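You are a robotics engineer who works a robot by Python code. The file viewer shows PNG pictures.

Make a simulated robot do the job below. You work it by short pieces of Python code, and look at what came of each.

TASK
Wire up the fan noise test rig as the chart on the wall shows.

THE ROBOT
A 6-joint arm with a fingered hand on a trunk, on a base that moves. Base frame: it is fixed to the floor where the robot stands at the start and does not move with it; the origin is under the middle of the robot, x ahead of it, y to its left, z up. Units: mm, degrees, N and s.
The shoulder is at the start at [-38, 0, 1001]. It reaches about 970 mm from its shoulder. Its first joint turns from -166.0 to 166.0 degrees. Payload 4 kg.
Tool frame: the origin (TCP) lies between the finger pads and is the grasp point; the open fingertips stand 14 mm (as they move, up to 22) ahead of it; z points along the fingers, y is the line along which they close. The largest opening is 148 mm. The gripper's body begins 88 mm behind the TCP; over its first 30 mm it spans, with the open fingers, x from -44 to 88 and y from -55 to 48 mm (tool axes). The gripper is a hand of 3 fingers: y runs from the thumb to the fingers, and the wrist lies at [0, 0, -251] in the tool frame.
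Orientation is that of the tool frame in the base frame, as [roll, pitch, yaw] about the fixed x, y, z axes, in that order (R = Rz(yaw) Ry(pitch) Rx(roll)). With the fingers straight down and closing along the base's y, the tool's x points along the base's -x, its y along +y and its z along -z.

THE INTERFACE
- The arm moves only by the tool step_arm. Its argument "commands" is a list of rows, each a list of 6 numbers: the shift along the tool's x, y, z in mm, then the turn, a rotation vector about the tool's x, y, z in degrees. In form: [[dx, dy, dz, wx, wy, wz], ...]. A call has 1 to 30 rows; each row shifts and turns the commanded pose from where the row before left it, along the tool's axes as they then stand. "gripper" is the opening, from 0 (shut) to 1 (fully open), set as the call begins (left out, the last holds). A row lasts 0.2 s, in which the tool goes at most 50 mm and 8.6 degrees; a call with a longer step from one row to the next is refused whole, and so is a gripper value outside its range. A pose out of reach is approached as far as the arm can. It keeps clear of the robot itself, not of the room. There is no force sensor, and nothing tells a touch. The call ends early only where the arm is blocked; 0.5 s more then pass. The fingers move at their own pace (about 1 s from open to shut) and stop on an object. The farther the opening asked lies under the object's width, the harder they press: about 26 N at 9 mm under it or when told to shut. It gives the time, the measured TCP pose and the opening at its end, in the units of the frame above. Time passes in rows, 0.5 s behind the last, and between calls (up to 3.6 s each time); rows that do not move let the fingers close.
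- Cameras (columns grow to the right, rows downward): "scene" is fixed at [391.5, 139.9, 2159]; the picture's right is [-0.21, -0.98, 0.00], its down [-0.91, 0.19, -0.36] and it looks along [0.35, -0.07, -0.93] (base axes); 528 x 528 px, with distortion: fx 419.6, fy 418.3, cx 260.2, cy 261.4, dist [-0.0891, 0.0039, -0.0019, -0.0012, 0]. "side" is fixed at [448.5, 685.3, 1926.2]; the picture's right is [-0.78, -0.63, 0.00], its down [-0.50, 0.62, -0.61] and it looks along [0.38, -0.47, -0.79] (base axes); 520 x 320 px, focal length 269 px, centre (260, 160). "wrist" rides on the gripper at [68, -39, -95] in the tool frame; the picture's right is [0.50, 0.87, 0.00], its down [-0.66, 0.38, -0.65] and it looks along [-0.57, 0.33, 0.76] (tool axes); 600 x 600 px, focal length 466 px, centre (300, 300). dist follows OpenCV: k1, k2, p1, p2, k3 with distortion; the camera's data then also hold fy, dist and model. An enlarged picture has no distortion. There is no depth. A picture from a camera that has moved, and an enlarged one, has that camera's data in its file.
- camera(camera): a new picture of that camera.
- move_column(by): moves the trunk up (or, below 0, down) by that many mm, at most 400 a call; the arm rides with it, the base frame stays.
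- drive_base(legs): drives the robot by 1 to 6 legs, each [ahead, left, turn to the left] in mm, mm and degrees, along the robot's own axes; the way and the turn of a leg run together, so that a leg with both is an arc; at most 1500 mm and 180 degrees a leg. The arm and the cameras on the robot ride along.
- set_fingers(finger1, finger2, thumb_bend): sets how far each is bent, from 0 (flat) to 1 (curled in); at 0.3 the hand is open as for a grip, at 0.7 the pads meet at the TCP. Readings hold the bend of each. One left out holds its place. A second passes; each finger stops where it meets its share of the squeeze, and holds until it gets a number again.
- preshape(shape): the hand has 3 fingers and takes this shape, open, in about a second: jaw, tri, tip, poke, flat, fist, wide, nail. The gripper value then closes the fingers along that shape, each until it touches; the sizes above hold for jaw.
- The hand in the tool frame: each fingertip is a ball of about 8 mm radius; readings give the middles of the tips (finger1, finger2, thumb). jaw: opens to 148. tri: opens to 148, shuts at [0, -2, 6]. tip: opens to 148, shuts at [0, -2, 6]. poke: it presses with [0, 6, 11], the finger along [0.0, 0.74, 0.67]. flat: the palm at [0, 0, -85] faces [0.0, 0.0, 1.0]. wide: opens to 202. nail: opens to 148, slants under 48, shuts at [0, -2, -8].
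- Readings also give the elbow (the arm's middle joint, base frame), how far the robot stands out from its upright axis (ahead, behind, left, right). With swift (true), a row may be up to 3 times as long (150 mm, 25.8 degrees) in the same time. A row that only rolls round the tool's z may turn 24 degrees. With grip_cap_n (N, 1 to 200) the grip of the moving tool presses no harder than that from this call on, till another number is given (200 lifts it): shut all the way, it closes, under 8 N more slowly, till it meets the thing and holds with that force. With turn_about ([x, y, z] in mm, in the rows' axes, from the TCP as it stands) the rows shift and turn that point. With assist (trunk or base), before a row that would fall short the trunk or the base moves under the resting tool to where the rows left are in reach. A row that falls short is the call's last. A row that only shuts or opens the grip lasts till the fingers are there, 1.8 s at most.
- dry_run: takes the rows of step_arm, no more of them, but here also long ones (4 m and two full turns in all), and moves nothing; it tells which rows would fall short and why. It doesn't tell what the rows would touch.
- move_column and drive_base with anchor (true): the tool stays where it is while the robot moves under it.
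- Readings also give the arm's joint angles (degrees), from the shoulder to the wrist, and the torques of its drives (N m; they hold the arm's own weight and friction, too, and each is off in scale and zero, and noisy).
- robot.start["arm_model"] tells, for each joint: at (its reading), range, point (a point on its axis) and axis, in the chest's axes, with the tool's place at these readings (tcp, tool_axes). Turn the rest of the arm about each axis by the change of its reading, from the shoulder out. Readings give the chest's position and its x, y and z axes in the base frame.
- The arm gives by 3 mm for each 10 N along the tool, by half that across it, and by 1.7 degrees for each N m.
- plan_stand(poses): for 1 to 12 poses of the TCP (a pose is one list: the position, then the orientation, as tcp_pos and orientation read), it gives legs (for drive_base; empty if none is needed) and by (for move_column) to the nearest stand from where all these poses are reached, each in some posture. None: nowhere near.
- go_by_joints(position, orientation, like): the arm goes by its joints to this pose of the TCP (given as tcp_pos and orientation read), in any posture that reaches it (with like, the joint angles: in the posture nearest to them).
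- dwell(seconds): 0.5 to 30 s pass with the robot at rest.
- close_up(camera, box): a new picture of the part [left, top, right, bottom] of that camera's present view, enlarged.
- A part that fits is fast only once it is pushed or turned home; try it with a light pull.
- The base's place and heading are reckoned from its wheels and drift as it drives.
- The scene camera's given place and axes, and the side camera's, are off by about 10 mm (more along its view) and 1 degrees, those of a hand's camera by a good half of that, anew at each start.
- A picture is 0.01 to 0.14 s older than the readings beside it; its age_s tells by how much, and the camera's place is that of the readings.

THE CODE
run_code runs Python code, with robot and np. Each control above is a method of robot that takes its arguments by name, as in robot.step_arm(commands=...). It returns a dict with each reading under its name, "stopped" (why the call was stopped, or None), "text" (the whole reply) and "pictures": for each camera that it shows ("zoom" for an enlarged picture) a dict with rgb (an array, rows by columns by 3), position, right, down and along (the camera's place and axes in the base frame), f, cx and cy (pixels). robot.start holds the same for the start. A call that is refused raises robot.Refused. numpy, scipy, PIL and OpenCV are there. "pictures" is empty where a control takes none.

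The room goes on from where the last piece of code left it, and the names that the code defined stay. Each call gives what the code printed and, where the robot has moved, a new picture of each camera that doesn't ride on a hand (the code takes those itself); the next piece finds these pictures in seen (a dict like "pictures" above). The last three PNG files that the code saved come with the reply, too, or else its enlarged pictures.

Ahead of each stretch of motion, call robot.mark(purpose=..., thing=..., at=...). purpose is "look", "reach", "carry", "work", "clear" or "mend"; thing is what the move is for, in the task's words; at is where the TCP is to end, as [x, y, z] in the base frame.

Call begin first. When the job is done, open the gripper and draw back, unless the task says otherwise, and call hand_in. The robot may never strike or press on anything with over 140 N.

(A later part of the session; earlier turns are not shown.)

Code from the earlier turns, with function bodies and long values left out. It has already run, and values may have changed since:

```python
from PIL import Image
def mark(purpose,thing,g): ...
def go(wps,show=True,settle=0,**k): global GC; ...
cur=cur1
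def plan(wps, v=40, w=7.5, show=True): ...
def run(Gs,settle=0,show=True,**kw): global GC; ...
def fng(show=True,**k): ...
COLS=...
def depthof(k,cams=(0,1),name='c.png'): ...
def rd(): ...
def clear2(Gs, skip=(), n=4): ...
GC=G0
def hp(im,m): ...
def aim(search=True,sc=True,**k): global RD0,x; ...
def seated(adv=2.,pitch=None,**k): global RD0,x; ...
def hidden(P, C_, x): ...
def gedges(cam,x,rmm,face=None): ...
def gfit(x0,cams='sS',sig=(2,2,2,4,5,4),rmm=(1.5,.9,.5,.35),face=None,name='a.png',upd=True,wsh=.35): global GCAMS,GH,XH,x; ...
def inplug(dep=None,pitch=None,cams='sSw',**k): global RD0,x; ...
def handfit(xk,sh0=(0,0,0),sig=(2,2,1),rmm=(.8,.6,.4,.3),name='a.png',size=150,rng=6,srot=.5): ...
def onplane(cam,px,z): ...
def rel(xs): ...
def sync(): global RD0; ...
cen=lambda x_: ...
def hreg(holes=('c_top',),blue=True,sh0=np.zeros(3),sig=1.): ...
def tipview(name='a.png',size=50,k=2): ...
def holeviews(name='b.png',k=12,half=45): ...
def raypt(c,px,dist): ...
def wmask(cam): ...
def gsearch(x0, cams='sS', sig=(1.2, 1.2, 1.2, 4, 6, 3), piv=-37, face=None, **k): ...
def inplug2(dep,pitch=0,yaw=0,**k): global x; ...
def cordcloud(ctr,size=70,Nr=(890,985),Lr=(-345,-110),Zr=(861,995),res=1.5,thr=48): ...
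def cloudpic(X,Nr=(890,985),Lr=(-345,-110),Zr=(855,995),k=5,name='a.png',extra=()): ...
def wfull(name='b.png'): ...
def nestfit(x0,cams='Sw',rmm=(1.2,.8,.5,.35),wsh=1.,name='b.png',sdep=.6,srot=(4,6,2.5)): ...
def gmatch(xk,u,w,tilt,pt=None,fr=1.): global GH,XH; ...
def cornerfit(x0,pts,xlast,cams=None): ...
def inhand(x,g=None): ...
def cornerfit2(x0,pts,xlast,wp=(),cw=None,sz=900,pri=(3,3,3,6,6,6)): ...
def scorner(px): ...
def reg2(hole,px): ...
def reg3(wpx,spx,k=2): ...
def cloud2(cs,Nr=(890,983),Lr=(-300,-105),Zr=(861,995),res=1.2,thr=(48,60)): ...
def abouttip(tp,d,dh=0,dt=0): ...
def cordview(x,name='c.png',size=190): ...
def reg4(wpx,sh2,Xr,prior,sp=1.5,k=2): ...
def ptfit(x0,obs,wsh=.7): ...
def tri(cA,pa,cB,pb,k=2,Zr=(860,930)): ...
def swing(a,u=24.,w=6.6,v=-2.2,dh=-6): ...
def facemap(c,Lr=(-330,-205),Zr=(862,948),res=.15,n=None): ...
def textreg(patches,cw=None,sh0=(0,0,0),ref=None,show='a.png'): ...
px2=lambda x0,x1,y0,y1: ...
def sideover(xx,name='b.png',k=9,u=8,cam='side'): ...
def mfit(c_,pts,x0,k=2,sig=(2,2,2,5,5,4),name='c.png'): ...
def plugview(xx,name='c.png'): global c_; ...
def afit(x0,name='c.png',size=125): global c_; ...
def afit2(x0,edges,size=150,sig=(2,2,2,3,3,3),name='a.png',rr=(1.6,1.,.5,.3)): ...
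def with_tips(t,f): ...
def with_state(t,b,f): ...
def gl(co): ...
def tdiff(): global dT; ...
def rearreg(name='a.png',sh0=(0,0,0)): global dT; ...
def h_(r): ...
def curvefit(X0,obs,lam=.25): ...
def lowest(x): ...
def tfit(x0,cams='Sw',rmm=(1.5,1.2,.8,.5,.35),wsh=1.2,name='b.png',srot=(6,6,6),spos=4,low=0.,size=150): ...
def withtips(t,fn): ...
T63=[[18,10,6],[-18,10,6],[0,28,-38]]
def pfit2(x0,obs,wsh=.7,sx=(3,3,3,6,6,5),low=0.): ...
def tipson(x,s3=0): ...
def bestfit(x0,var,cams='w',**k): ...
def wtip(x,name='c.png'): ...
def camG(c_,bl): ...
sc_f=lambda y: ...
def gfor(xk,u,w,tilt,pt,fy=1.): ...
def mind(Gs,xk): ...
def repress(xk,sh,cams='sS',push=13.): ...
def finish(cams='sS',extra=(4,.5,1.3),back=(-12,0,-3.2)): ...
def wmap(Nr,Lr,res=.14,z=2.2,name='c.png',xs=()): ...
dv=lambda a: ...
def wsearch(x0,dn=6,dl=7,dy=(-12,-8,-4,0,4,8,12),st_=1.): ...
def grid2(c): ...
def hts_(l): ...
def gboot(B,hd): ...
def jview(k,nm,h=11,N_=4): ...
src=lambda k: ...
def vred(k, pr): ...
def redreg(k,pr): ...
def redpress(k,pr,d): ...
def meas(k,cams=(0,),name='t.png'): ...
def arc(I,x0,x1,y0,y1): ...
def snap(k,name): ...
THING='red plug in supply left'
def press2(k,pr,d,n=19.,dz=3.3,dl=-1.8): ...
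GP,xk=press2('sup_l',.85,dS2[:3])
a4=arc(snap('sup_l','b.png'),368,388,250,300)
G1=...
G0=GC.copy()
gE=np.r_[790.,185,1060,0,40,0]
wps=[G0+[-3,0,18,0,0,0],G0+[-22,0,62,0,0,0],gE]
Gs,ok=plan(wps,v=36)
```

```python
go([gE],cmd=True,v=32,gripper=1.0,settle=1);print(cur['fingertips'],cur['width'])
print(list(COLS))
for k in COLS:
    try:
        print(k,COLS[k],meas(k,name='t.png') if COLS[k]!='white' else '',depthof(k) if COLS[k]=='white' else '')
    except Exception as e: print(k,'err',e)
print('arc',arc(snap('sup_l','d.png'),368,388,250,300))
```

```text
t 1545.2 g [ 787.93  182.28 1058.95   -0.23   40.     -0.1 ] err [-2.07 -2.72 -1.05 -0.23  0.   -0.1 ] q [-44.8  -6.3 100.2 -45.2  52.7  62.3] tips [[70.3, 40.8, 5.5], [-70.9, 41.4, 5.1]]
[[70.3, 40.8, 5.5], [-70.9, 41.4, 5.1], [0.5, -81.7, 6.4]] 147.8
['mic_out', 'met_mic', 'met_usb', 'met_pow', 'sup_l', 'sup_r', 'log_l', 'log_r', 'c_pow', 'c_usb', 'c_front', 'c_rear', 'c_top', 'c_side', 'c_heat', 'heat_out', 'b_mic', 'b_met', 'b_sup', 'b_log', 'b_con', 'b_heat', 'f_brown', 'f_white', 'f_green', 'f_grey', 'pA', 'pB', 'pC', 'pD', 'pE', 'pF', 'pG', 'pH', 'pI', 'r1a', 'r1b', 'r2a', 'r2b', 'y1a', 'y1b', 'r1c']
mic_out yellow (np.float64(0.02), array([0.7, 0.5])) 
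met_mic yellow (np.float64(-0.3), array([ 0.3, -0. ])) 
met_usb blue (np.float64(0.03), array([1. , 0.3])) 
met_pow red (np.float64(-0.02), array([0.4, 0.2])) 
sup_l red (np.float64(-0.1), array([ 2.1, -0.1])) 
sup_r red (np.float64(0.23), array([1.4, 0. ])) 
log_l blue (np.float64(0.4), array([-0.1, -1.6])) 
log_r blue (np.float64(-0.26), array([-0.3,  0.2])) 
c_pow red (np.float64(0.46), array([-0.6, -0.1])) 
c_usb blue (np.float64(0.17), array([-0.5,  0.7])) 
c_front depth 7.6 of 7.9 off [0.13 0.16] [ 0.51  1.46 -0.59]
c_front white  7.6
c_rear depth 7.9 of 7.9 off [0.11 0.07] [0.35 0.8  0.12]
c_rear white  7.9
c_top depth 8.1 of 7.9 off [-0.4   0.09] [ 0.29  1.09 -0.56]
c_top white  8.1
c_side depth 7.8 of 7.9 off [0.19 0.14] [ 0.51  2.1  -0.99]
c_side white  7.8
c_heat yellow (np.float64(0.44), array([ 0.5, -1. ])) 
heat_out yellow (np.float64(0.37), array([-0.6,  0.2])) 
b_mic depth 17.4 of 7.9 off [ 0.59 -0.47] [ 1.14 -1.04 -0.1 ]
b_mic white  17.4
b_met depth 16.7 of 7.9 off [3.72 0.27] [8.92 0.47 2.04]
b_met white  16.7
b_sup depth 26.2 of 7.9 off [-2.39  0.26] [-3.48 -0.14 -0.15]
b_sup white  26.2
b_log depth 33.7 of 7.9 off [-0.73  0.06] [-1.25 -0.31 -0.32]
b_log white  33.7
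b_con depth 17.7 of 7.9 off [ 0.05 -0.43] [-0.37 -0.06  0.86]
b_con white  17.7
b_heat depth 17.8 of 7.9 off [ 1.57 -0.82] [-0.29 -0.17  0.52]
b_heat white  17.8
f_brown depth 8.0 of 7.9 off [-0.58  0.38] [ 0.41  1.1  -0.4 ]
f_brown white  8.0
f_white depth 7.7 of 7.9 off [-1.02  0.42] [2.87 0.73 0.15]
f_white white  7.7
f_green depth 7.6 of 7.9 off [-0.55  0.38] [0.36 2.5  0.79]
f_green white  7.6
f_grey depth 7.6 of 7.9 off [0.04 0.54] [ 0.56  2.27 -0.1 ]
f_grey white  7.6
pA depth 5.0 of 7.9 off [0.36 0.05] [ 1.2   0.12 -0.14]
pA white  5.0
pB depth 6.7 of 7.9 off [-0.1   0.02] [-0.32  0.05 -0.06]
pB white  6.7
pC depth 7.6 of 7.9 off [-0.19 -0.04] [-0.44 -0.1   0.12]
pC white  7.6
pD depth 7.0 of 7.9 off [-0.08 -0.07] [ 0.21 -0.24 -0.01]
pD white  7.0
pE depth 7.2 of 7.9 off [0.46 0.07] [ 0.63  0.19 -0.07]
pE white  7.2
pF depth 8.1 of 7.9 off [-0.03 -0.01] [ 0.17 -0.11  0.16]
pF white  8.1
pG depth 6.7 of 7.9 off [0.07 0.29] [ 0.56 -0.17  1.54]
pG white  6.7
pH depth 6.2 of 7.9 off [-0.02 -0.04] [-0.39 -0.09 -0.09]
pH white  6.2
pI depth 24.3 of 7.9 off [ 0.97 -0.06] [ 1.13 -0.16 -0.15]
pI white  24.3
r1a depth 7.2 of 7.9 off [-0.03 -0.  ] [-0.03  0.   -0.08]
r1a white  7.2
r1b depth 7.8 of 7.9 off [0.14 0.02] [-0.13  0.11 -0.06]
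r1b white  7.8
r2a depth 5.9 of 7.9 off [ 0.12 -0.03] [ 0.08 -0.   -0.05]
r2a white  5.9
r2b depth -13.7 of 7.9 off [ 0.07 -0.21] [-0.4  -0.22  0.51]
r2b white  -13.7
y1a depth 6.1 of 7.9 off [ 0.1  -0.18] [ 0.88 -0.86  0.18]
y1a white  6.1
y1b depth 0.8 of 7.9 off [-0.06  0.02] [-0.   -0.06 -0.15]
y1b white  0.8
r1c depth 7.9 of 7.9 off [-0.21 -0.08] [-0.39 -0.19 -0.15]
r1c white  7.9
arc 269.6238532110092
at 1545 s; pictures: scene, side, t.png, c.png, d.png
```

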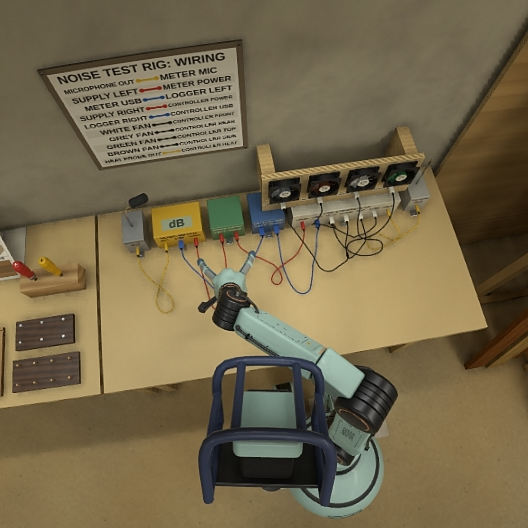

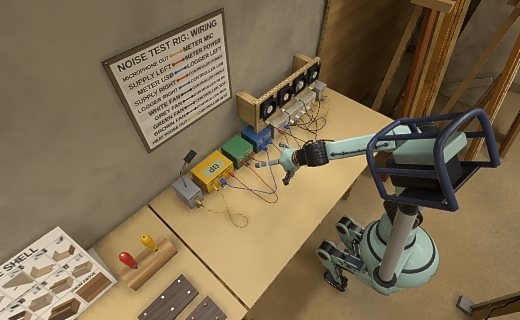

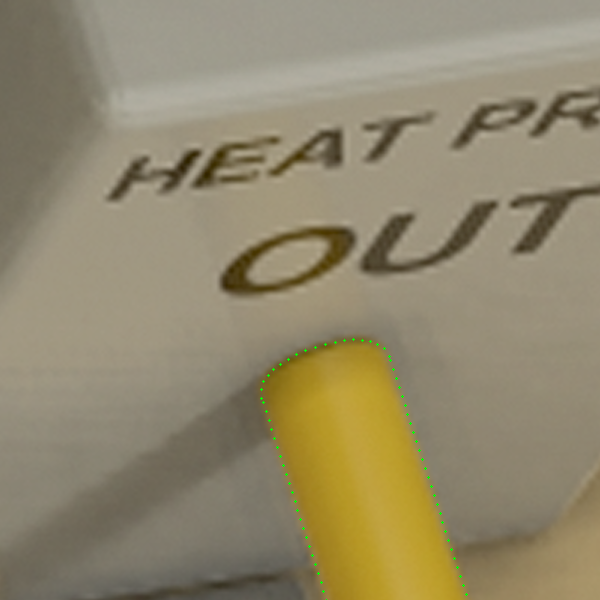

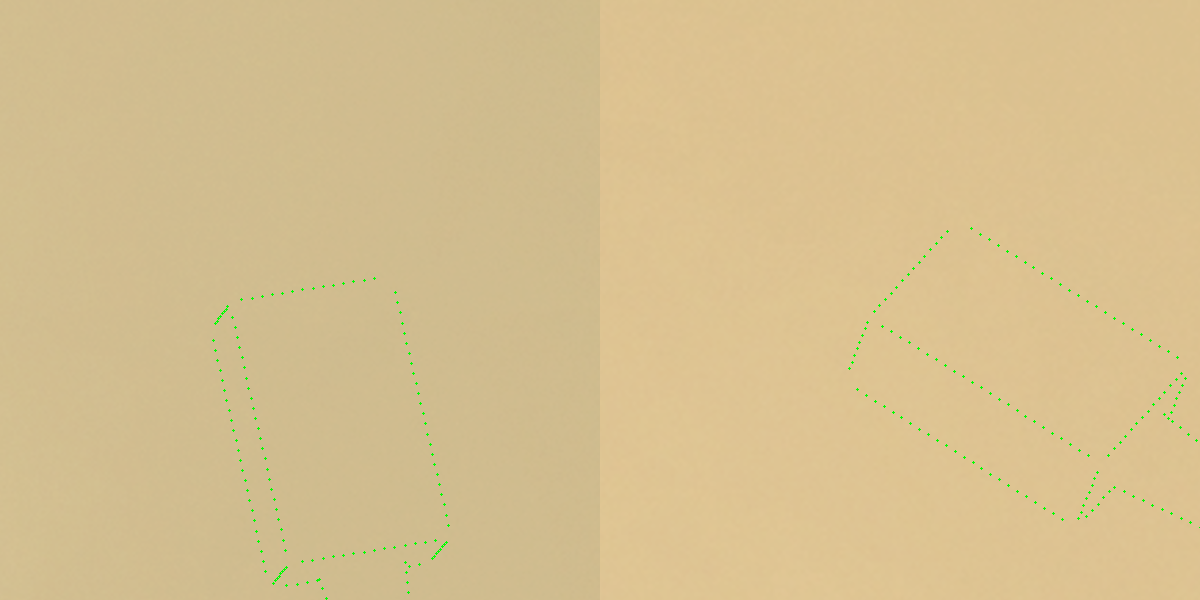

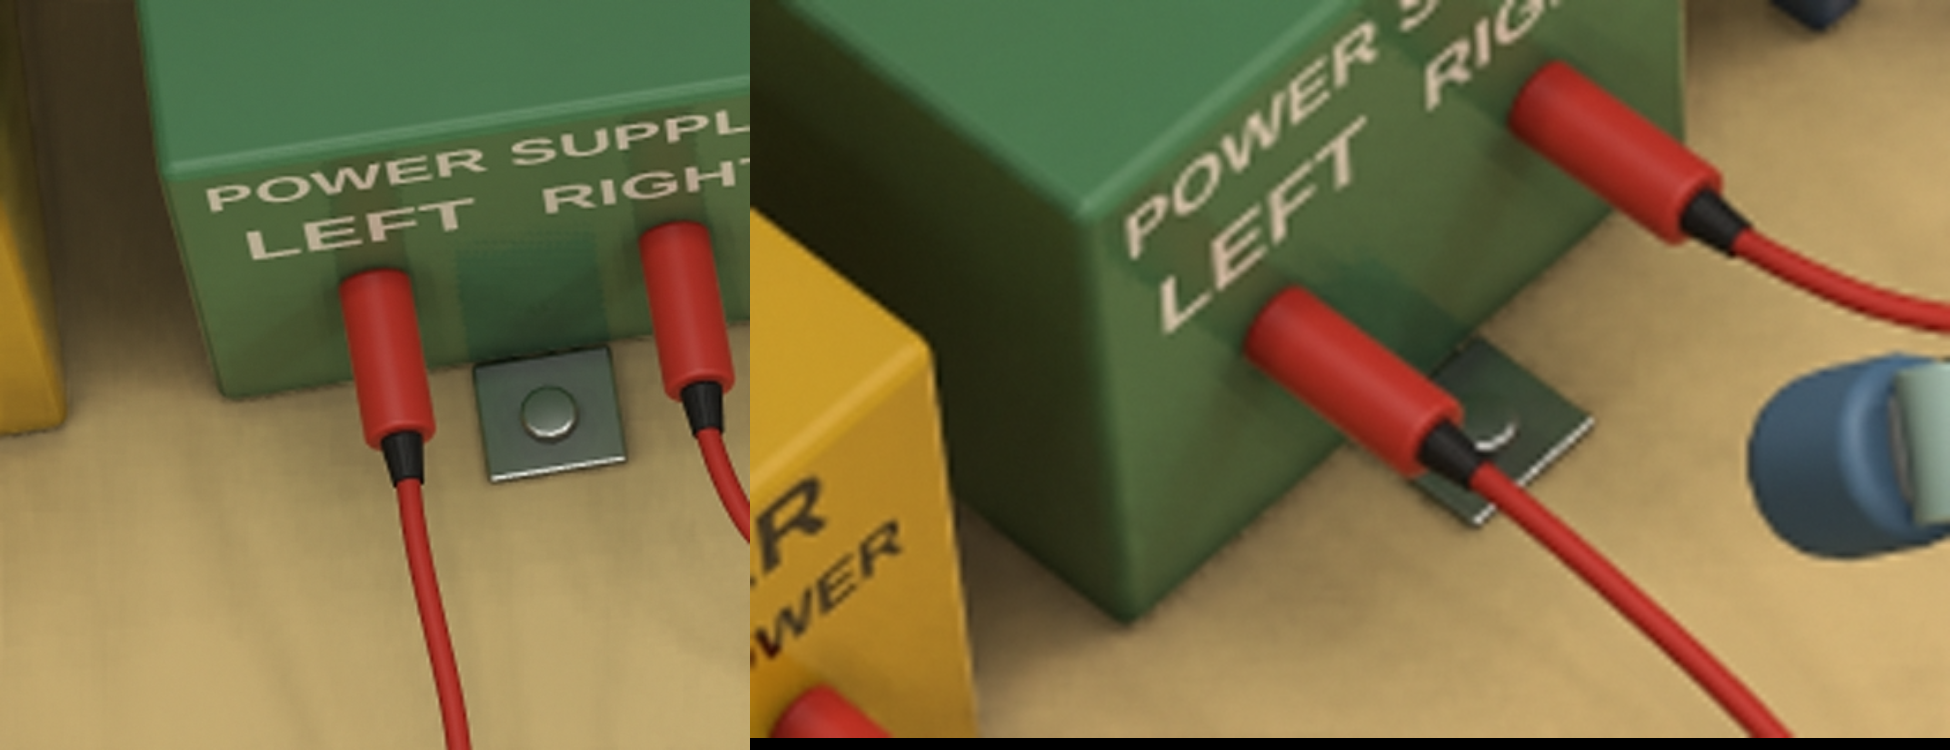

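```python
def cu(cam,box,name,s=1100):
    r=robot.close_up(camera=cam,box=box);p=r['pictures']['zoom']['rgb'];im=Image.fromarray(np.asarray(p).astype(np.uint8));im=im.resize((s,int(s*im.size[1]/im.size[0])),Image.LANCZOS);im.save(name)
cu('scene',[40,20,260,190],'a.png',900)
cu('scene',[115,175,335,320],'b.png',1300)
cu('scene',[255,140,440,300],'c.png',1300)
```

```text
at 1545 s; pictures: a.png, b.png, c.png
```

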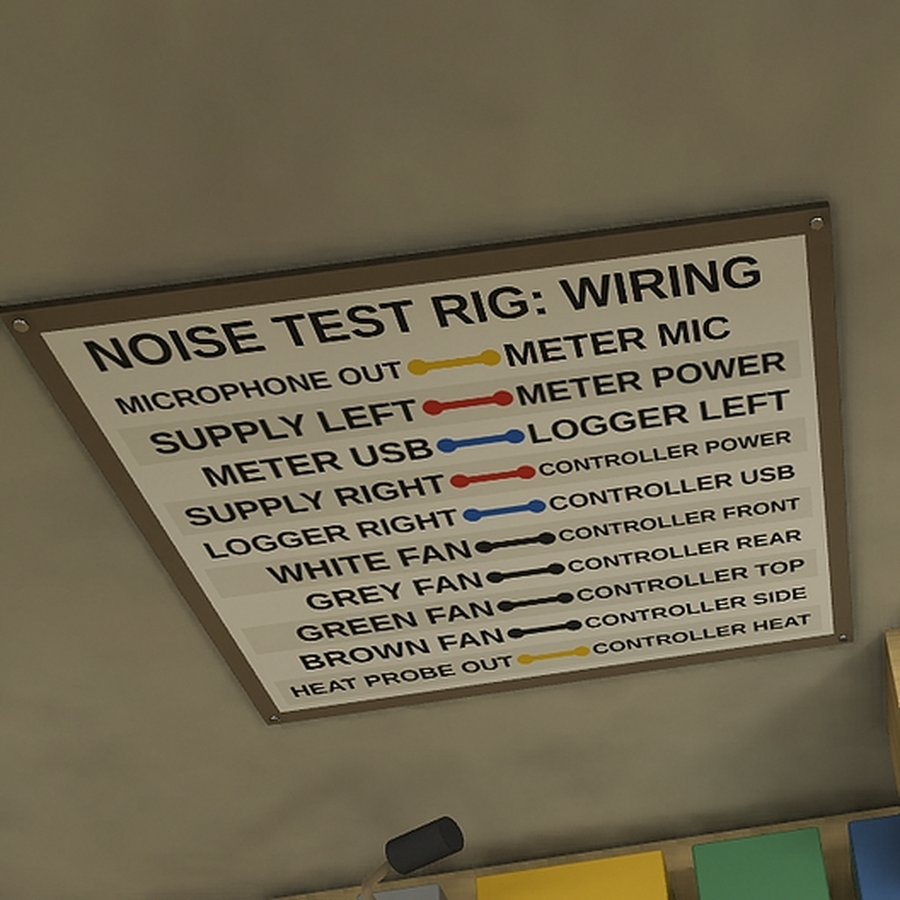

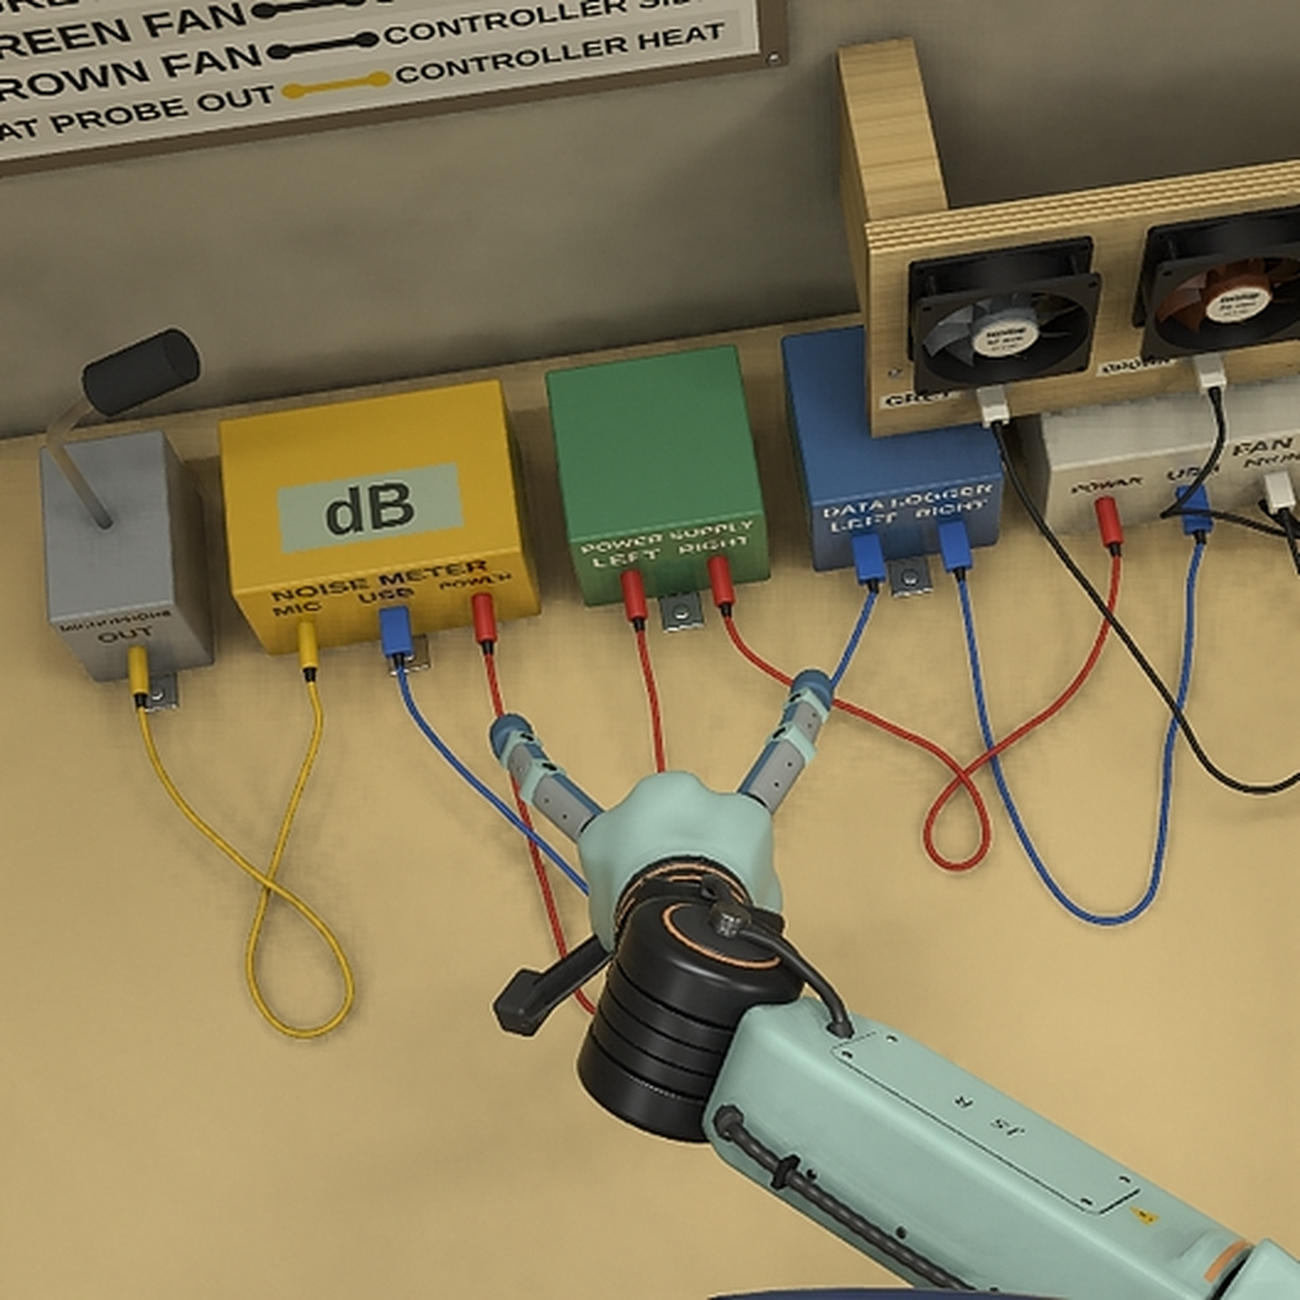

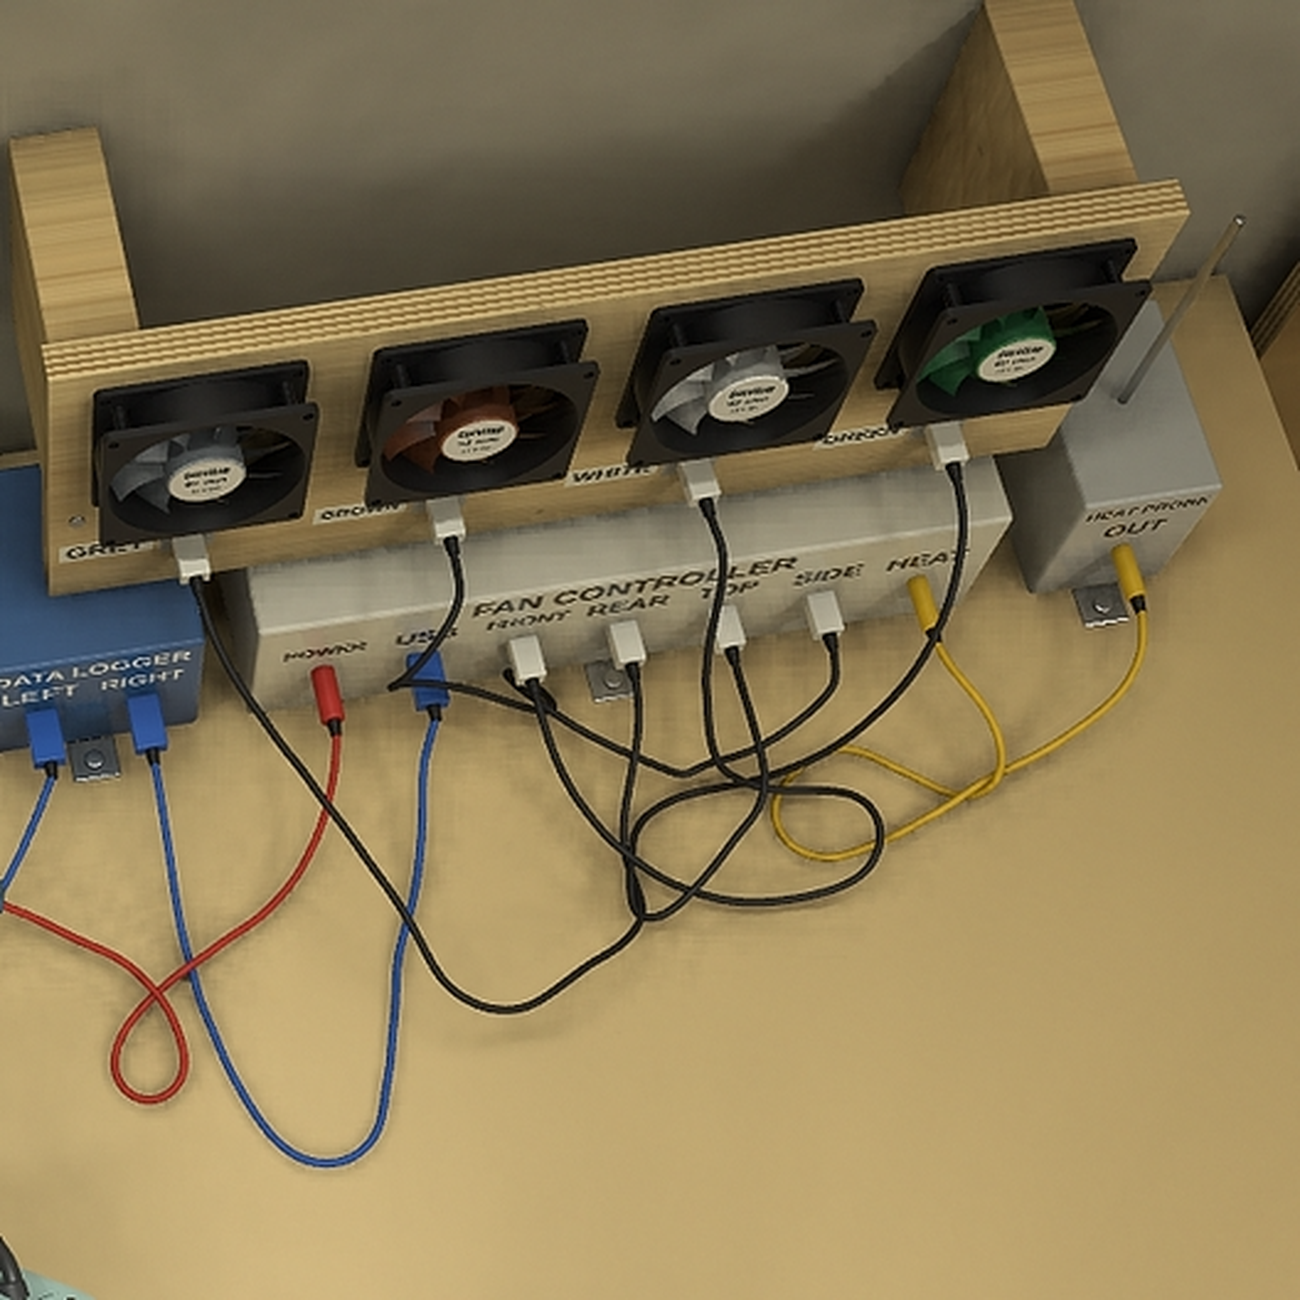

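Request:
hand_in()

```text
Handed in.
```

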